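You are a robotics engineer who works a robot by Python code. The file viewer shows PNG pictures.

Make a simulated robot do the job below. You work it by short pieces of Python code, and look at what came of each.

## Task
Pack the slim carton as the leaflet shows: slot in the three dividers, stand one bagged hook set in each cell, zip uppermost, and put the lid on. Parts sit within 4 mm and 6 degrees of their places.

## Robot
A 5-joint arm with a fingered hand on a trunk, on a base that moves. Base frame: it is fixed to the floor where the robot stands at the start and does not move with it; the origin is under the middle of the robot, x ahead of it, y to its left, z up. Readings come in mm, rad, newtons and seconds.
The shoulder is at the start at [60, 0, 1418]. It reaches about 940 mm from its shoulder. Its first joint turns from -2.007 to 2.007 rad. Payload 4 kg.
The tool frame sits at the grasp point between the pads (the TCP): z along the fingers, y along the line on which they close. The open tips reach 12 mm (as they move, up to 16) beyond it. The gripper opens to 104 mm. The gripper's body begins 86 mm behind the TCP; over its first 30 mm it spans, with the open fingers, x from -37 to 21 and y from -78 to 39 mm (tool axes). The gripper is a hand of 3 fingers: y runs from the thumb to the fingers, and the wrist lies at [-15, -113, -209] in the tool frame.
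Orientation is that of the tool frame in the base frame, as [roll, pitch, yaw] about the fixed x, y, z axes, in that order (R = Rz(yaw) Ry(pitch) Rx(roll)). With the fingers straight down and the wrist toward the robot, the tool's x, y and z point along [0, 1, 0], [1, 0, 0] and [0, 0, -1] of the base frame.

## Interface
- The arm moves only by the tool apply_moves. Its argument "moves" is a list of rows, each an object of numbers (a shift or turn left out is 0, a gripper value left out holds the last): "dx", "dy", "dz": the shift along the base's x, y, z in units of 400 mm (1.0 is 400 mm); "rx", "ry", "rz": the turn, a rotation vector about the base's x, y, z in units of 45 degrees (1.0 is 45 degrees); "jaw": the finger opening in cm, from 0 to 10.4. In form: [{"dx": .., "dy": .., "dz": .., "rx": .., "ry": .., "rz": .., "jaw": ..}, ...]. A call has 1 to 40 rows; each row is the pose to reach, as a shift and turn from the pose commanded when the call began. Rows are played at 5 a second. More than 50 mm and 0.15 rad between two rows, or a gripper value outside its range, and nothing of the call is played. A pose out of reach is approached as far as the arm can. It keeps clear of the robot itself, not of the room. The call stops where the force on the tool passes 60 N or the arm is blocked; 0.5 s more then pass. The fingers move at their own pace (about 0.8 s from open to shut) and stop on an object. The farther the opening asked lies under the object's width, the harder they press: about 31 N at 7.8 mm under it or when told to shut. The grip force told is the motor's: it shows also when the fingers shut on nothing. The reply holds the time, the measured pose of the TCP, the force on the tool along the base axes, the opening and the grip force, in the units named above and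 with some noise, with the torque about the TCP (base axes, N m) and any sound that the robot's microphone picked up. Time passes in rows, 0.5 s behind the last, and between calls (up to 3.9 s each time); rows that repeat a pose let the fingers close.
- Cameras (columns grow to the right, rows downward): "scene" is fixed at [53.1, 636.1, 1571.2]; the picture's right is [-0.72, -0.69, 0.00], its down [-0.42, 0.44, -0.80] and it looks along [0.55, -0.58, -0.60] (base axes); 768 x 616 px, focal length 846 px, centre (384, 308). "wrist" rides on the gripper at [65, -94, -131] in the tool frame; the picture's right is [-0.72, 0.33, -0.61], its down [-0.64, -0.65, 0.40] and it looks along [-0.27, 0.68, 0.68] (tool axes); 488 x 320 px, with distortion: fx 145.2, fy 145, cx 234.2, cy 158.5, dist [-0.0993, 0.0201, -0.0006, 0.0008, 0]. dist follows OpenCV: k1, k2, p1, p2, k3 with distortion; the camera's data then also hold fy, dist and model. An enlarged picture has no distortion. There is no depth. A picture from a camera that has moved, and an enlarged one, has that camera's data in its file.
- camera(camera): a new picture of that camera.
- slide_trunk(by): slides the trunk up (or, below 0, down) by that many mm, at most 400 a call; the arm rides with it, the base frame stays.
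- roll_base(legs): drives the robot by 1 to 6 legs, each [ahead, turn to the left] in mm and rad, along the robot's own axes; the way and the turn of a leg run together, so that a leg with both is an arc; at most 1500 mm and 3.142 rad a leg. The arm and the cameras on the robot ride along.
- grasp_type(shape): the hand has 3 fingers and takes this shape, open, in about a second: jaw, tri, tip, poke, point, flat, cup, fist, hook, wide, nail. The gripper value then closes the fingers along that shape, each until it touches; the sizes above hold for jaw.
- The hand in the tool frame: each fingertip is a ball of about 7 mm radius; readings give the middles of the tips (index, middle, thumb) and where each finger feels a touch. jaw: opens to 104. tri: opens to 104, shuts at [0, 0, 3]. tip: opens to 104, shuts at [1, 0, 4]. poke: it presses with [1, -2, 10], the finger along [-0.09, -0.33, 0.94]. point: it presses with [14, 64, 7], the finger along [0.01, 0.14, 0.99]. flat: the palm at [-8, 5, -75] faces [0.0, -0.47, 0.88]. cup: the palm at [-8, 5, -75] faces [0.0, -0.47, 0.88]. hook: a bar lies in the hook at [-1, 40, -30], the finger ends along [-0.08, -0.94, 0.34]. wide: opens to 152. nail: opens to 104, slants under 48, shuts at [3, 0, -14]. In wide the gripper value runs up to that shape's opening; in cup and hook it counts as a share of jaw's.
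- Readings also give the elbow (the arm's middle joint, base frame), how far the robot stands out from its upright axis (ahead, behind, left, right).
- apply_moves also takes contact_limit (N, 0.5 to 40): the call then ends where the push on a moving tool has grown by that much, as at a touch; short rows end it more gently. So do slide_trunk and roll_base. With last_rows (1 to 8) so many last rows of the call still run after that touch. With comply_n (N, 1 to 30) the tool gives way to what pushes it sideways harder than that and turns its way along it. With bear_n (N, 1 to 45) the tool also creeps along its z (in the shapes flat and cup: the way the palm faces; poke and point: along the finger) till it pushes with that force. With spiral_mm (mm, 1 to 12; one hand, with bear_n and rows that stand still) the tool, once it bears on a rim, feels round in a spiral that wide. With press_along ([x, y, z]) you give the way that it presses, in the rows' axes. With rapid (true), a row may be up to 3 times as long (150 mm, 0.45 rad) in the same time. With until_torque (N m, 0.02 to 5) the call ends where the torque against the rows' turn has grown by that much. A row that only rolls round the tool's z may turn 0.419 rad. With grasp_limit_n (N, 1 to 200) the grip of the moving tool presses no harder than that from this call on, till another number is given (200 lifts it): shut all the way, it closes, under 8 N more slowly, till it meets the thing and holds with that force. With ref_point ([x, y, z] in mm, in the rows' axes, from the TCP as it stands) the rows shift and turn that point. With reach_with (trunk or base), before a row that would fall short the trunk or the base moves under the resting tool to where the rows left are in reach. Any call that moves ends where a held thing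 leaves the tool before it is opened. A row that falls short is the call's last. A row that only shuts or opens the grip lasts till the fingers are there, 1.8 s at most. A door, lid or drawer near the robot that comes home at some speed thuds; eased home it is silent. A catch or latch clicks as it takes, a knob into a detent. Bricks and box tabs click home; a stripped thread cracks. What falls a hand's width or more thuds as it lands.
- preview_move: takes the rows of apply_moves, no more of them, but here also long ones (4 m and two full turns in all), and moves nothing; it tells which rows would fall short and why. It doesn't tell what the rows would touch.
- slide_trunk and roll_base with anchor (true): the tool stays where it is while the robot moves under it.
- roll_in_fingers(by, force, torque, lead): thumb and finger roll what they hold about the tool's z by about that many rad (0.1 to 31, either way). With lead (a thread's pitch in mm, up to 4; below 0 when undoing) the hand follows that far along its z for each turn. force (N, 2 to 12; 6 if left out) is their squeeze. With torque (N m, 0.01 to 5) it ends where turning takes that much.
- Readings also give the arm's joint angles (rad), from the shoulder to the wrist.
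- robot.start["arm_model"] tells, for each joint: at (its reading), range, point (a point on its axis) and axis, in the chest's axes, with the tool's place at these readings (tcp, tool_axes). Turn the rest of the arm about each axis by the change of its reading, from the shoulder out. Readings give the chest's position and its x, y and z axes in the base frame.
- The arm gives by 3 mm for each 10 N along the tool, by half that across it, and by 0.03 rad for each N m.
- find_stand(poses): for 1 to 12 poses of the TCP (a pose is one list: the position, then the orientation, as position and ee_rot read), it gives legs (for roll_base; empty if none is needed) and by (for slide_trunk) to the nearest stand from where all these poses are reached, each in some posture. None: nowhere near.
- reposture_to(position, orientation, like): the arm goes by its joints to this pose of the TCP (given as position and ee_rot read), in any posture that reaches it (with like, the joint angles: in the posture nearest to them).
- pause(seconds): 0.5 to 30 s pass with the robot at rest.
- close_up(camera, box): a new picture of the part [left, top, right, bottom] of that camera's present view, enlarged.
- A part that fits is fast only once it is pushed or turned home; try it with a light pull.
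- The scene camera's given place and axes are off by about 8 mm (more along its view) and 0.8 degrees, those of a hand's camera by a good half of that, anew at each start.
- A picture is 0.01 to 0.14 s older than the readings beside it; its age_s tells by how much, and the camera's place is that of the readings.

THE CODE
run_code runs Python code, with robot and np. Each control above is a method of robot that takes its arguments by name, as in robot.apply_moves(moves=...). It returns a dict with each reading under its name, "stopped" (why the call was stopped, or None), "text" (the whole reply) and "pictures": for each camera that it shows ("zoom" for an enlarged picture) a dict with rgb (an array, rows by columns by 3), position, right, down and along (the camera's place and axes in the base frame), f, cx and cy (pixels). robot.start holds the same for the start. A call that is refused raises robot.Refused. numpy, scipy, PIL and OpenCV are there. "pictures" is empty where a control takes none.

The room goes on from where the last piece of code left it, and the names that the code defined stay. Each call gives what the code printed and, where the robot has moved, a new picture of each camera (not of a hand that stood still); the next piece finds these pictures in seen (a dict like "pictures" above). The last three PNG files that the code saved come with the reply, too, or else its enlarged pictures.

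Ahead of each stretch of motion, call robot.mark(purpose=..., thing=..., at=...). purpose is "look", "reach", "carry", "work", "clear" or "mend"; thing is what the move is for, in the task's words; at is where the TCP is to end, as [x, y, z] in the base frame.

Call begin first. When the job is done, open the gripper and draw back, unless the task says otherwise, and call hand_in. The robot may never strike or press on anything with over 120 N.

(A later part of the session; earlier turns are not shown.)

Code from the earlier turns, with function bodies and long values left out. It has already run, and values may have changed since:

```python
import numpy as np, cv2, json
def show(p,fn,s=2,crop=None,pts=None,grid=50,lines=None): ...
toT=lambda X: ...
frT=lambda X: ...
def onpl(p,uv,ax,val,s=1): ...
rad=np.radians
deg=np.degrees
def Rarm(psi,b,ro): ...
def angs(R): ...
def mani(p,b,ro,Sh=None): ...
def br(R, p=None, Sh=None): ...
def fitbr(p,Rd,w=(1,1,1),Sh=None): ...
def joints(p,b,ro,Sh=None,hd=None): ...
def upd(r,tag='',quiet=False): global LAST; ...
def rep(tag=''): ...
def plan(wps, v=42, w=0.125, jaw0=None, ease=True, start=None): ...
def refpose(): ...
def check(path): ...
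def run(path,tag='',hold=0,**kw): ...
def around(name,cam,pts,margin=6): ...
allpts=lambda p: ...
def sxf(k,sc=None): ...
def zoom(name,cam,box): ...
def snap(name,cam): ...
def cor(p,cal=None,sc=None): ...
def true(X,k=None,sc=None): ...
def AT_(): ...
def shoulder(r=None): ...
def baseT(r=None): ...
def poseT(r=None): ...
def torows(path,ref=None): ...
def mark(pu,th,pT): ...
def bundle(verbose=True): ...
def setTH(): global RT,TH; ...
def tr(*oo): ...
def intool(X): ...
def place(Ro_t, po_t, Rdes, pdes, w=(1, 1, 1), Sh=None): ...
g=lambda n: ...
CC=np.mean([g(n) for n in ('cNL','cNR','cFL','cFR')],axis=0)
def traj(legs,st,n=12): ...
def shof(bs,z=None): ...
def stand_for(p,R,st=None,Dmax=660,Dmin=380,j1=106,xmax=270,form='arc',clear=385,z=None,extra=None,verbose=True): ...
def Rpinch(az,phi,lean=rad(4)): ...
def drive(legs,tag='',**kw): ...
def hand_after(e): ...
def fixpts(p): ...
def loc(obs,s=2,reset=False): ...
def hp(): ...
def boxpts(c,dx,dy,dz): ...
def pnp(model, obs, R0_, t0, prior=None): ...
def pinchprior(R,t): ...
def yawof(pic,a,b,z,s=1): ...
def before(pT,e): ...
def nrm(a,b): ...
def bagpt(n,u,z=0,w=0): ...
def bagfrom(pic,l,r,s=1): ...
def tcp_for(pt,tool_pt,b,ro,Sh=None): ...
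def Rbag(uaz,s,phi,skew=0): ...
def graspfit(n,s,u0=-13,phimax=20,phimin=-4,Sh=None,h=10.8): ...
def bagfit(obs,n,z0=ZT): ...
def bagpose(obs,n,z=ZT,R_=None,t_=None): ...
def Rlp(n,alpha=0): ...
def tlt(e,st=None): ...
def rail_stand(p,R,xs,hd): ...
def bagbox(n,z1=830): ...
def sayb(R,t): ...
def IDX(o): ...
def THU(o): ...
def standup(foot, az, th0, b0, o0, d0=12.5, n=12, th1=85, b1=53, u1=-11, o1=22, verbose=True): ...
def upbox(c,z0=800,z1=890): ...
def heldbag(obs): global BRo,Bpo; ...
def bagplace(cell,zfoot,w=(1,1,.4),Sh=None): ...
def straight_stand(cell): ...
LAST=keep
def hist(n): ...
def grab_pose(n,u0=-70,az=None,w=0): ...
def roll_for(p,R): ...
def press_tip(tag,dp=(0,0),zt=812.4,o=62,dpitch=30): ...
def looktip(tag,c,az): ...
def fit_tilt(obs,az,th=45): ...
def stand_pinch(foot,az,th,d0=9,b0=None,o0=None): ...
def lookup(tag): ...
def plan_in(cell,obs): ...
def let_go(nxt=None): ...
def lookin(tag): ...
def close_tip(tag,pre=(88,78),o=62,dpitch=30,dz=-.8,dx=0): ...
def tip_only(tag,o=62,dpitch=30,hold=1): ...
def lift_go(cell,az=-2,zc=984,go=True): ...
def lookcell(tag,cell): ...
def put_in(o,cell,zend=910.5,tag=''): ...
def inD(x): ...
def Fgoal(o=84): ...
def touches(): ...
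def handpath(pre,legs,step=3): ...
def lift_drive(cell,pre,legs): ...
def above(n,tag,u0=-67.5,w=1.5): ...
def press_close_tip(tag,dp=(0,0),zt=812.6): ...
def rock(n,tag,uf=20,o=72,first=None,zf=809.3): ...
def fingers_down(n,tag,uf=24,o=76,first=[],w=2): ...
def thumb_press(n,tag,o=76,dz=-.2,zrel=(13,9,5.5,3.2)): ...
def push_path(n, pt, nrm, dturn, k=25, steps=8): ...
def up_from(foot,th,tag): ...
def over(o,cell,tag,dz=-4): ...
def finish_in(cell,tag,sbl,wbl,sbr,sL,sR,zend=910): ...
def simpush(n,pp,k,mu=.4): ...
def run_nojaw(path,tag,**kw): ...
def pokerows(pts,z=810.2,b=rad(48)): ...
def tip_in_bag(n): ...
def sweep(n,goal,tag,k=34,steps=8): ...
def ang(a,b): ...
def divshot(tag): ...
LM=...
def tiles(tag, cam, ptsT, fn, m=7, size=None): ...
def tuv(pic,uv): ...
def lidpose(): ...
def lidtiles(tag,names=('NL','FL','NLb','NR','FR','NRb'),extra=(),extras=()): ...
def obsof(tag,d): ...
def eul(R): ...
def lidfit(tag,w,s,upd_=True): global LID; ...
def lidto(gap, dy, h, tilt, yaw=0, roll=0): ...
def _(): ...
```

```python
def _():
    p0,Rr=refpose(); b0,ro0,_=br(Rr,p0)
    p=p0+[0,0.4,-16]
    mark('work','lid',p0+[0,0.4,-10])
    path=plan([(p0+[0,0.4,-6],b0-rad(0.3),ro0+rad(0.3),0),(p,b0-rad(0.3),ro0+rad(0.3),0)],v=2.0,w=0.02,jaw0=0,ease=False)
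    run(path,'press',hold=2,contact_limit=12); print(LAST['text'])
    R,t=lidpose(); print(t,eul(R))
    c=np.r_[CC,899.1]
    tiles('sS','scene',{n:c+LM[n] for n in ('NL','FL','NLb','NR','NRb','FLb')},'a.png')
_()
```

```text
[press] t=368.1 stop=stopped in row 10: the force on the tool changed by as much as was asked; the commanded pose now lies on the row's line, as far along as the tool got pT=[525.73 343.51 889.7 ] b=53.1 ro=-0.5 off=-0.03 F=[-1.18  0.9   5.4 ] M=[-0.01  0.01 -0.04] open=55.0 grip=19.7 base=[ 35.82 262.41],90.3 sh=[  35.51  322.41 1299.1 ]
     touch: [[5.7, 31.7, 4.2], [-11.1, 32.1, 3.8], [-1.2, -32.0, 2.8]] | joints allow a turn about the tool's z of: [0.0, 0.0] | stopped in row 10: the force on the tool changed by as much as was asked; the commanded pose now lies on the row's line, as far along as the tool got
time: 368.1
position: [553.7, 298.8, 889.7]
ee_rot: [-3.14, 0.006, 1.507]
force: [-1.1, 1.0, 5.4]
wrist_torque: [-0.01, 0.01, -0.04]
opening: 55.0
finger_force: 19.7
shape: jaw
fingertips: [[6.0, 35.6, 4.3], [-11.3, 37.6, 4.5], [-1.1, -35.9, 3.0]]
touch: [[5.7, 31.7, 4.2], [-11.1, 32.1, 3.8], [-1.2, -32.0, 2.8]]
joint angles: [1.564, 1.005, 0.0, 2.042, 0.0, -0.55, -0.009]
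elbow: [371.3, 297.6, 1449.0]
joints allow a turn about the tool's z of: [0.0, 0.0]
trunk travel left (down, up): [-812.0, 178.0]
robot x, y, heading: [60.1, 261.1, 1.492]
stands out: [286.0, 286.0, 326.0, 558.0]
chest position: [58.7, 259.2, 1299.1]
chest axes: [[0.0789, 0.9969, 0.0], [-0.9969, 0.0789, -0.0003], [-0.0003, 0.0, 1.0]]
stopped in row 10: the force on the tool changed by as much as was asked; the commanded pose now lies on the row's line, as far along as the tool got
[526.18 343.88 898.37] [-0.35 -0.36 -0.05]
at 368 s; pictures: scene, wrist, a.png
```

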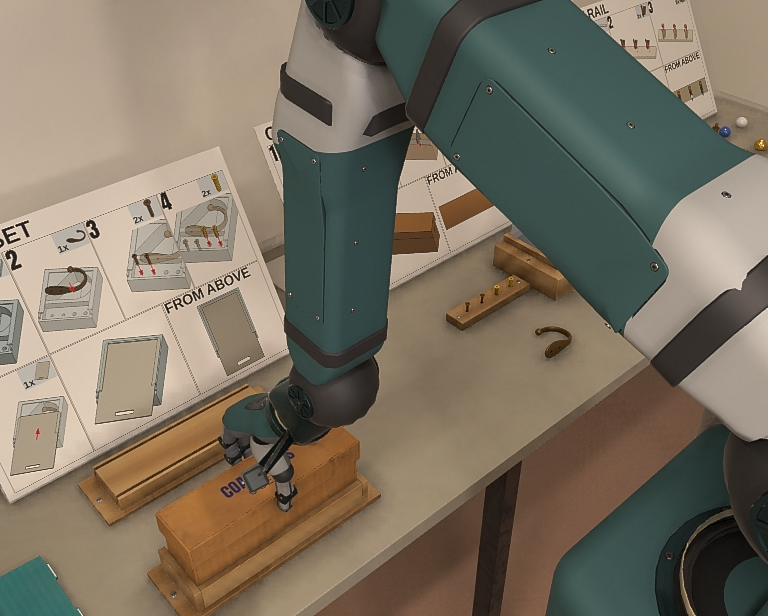

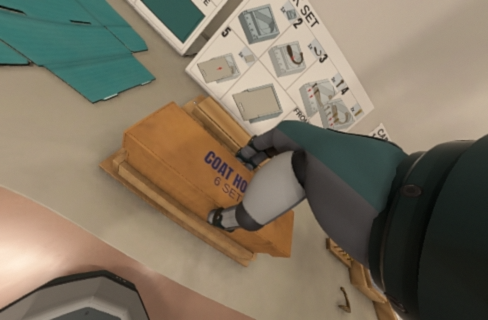

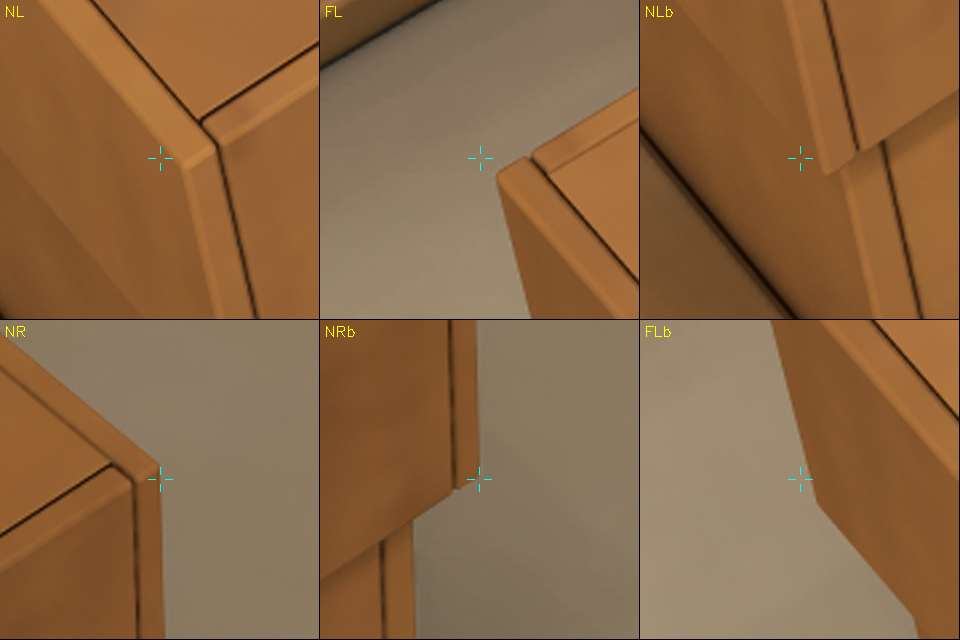

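```python
def _():
    s={'NL':dict(NL=(184,168),jNL=(200,121)),'FL':dict(FL=(495,177),jFL=(549,175)),'NLb':dict(NLb=(826,176)),'NR':dict(NR=(160,466),jNR=(112,463)),'NRb':dict(NRb=(480,475)),'FLb':dict(FLb=(817,503))}
    R,t=lidpose()
    for z in (898.4,899.1,900.):
        R2,t2=pnp(LM,obsof('sS',s),np.eye(3),t,prior=lambda R_,t_:[(t_[2]-z)/.2,*(R_[:2,2]/.003)]); print(z,t2,eul(R2))
    # the carton's vertical edges where they come out from under the lid
    for n,pic,uv in (('NL','sSNLb',(876,300)),('NR','sSNRb',(415,630)),('FL','sSFLb',(916,632))):
        for z in (862,866,870): print(n,z,onpl(pic,tuv(pic,uv),2,z))
_()
```

```text
pnp cost 4.9 t [526.68 343.15 898.41] +- [0.2  0.13 0.19] rot [0.01 0.14 0.67] +- [0.12 0.16 0.1 ] []
898.4 [526.68 343.15 898.41] [0.01 0.14 0.67]
pnp cost 5.0 t [526.18 343.39 899.07] +- [0.2  0.13 0.2 ] rot [0.06 0.13 0.73] +- [0.12 0.16 0.1 ] []
899.1 [526.18 343.39 899.07] [0.06 0.13 0.73]
pnp cost 6.2 t [525.54 343.71 899.93] +- [0.21 0.13 0.2 ] rot [0.14 0.12 0.79] +- [0.12 0.16 0.1 ] [('NRb', [0.1, -0.5])]
900.0 [525.54 343.71 899.93] [0.14 0.12 0.79]
NL 862 [491.05 451.64 862.  ]
NL 866 [488.25 452.73 866.  ]
NL 870 [485.45 453.82 870.  ]
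NR 862 [495.3  240.42 862.  ]
NR 866 [492.48 242.69 866.  ]
NR 870 [489.66 244.96 870.  ]
FL 862 [552.06 450.27 862.  ]
FL 866 [548.92 451.36 866.  ]
FL 870 [545.79 452.46 870.  ]
at 368 s; pictures: none, as the robot has not moved
```

```python
def _():
    p0,Rr=refpose(); b0,ro0,_=br(Rr,p0)
    pe=p0+[-45,0,115]
    mark('clear','lid',pe)
    path=[(p0,Rr,72.,b0,ro0),(p0,Rr,84.,b0,ro0)]+plan([(p0+[0,0,35],b0,0,88),(p0+[-12,0,75],b0,0,88),(pe,b0,0,88)],v=30,jaw0=84)
    run(path,'let go')
    c=np.r_[CC,899.1]
    tiles('sT','scene',{n:c+LM[n] for n in ('NL','FL','NLb','NR','NRb','FR')},'a.png')
    tiles('wT','wrist',{**{n:c+LM[n] for n in ('NL','FL','NLb','NR','NRb')},**{n:g(n) for n in ('scrCL','scrRL','rNL')}},'b.png',m=9)
    pts=frT(np.array([[x,y,z] for x in (480,570) for y in (215,475) for z in (800,900)]))
    q=around('send','scene',pts,6); show(q,'c.png',1.25)
_()
```

```text
[let go] t=371.9 stop=None pT=[ 481.48  344.69 1003.5 ] b=52.7 ro=0.3 off=-0.13 F=[0.37 0.33 0.  ] M=[-0.01 -0.    0.03] open=87.2 grip=0.0 base=[ 38.24 262.21],90.3 sh=[  37.93  322.21 1299.3 ]
     joints allow a turn about the tool's z of: [0.0, 0.0]
at 372 s; pictures: scene, wrist, a.png, b.png, c.png
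```

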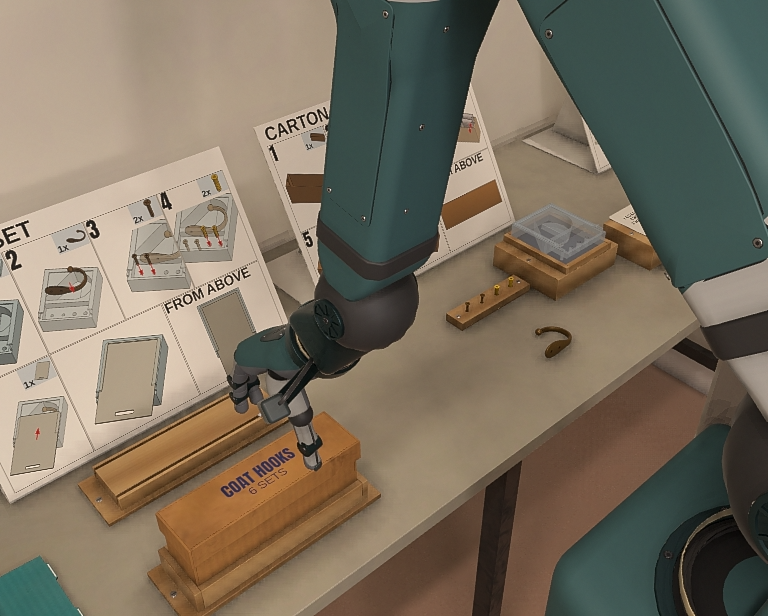

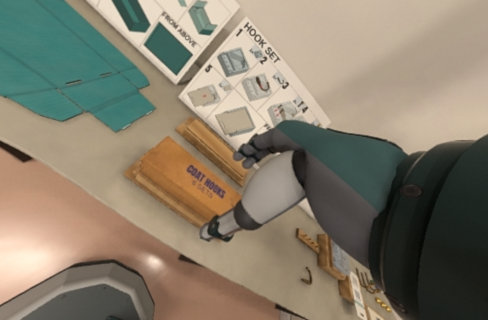

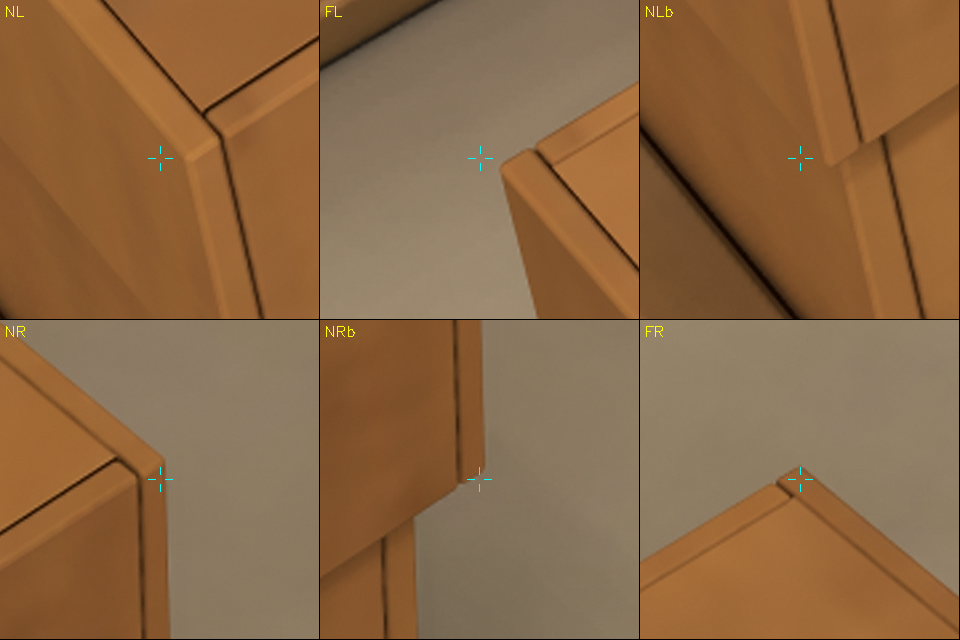

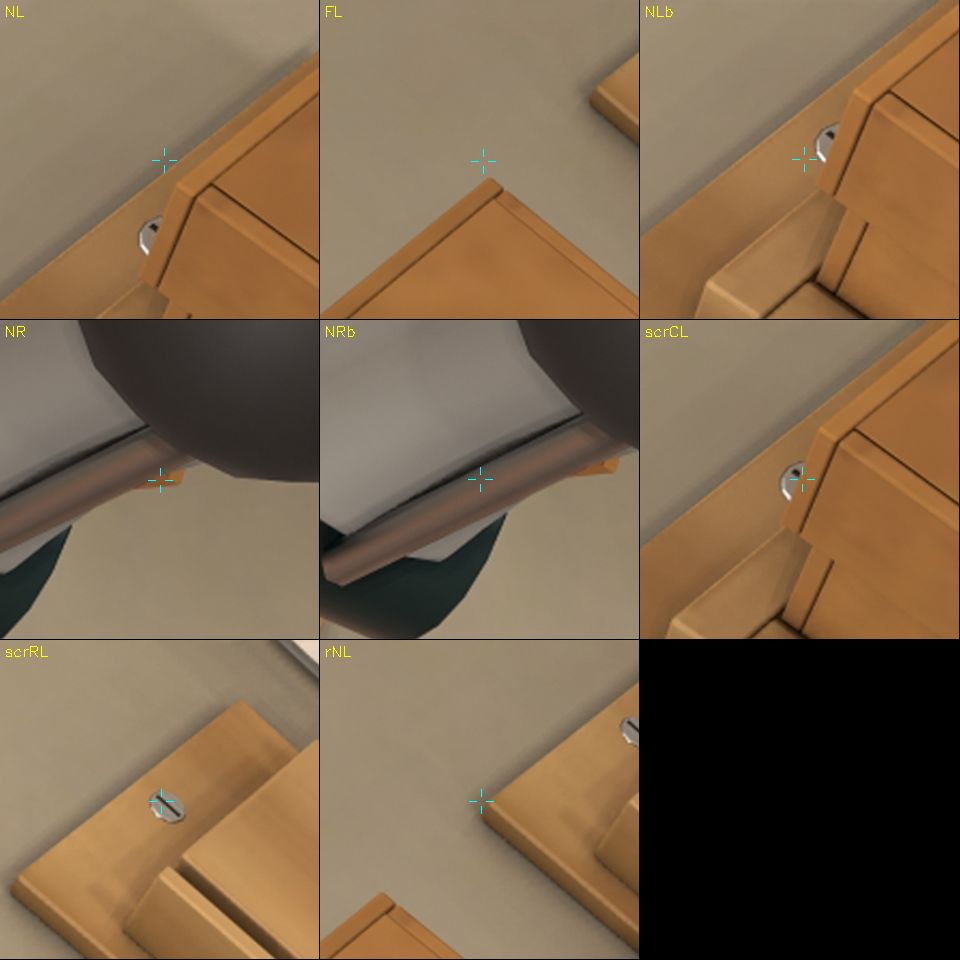

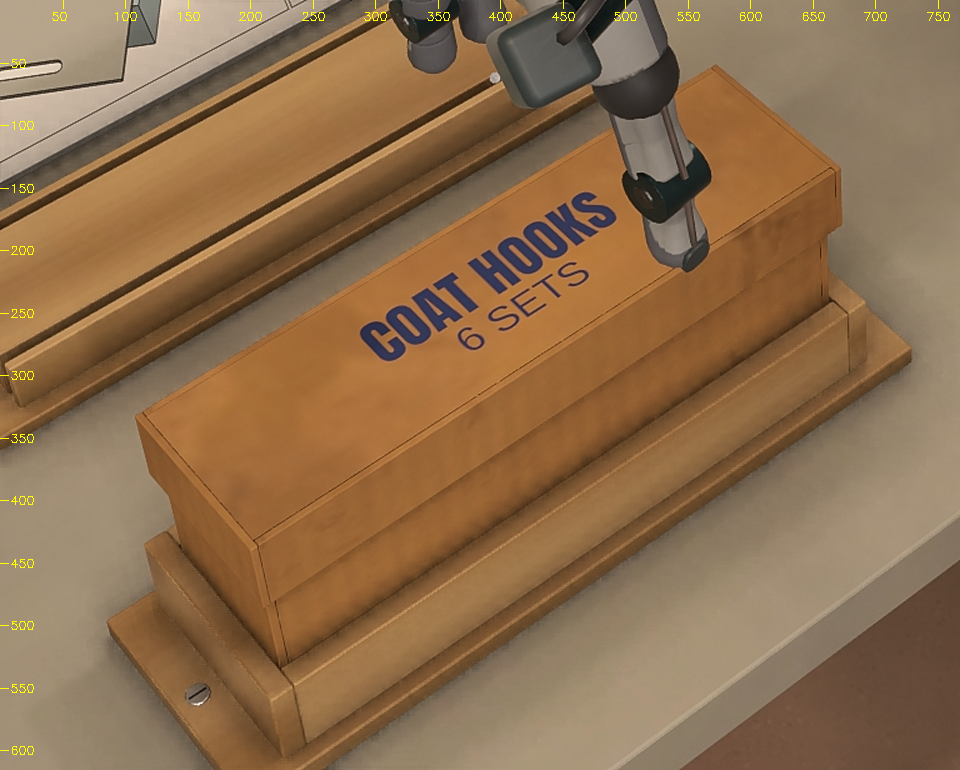

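```python
def _():
    loc({'wTscrRL':{'scrRL':tuv('wTscrRL',(167,806))},'wTrNL':{'rNL':tuv('wTrNL',(484,805))},'wTscrCL':{'scrCL':tuv('wTscrCL',(801,481))}},s=1,reset=True)
    s={'NL':dict(NL=(188,159),jNL=(203,113)),'FL':dict(FL=(499,169),jFL=(553,167)),'NLb':dict(NLb=(830,167)),'NR':dict(NR=(165,460),jNR=(117,458)),'NRb':dict(NRb=(485,468)),'FR':dict(FR=(801,466),jFR=(793,497))}
    w={'NL':dict(NL=(178,183),jNL=(213,184)),'FL':dict(FL=(491,177),jFL=(495,196)),'NLb':dict(NLb=(819,187))}
    R,t=pnp(LM,{**obsof('sT',s),**obsof('wT',w)},np.eye(3),np.r_[CC,899.1]); print(t,eul(R),'carton centre',CC,'rim 896.8')
    R,t=pnp(LM,obsof('sT',s),np.eye(3),np.r_[CC,899.1]); print(t,eul(R))
_()
```

```text
loc cost 0.5 tcp moved by [ 1.37 -0.24  0.  ] dyaw 0.41 +- 0.19 [('rNL', [0.3, 0.1]), ('scrCL', [-0.0, -0.0]), ('scrRL', [-0.3, -0.0])]
pnp cost 17.3 t [528.27 341.85 896.96] +- [0.16 0.09 0.23] rot [-0.3  -0.24  0.41] +- [0.11 0.25 0.08] [('NLb', [0.1, -0.7]), ('NRb', [-0.2, -0.5]), ('FL', [0.0, 0.7]), ('jFL', [-0.2, 0.9]), ('NLb', [-0.0, -1.2])]
[528.27 341.85 896.96] [-0.3  -0.24  0.41] carton centre [526.75 343.75] rim 896.8
pnp cost 3.5 t [526.7  342.72 898.91] +- [0.96 0.5  1.23] rot [-0.08  0.09  0.56] +- [0.22 0.28 0.16] []
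[526.7  342.72 898.91] [-0.08  0.09  0.56]
at 372 s; pictures: none, as the robot has not moved
```

Request:
hand_in()

```text
Handed in.
```

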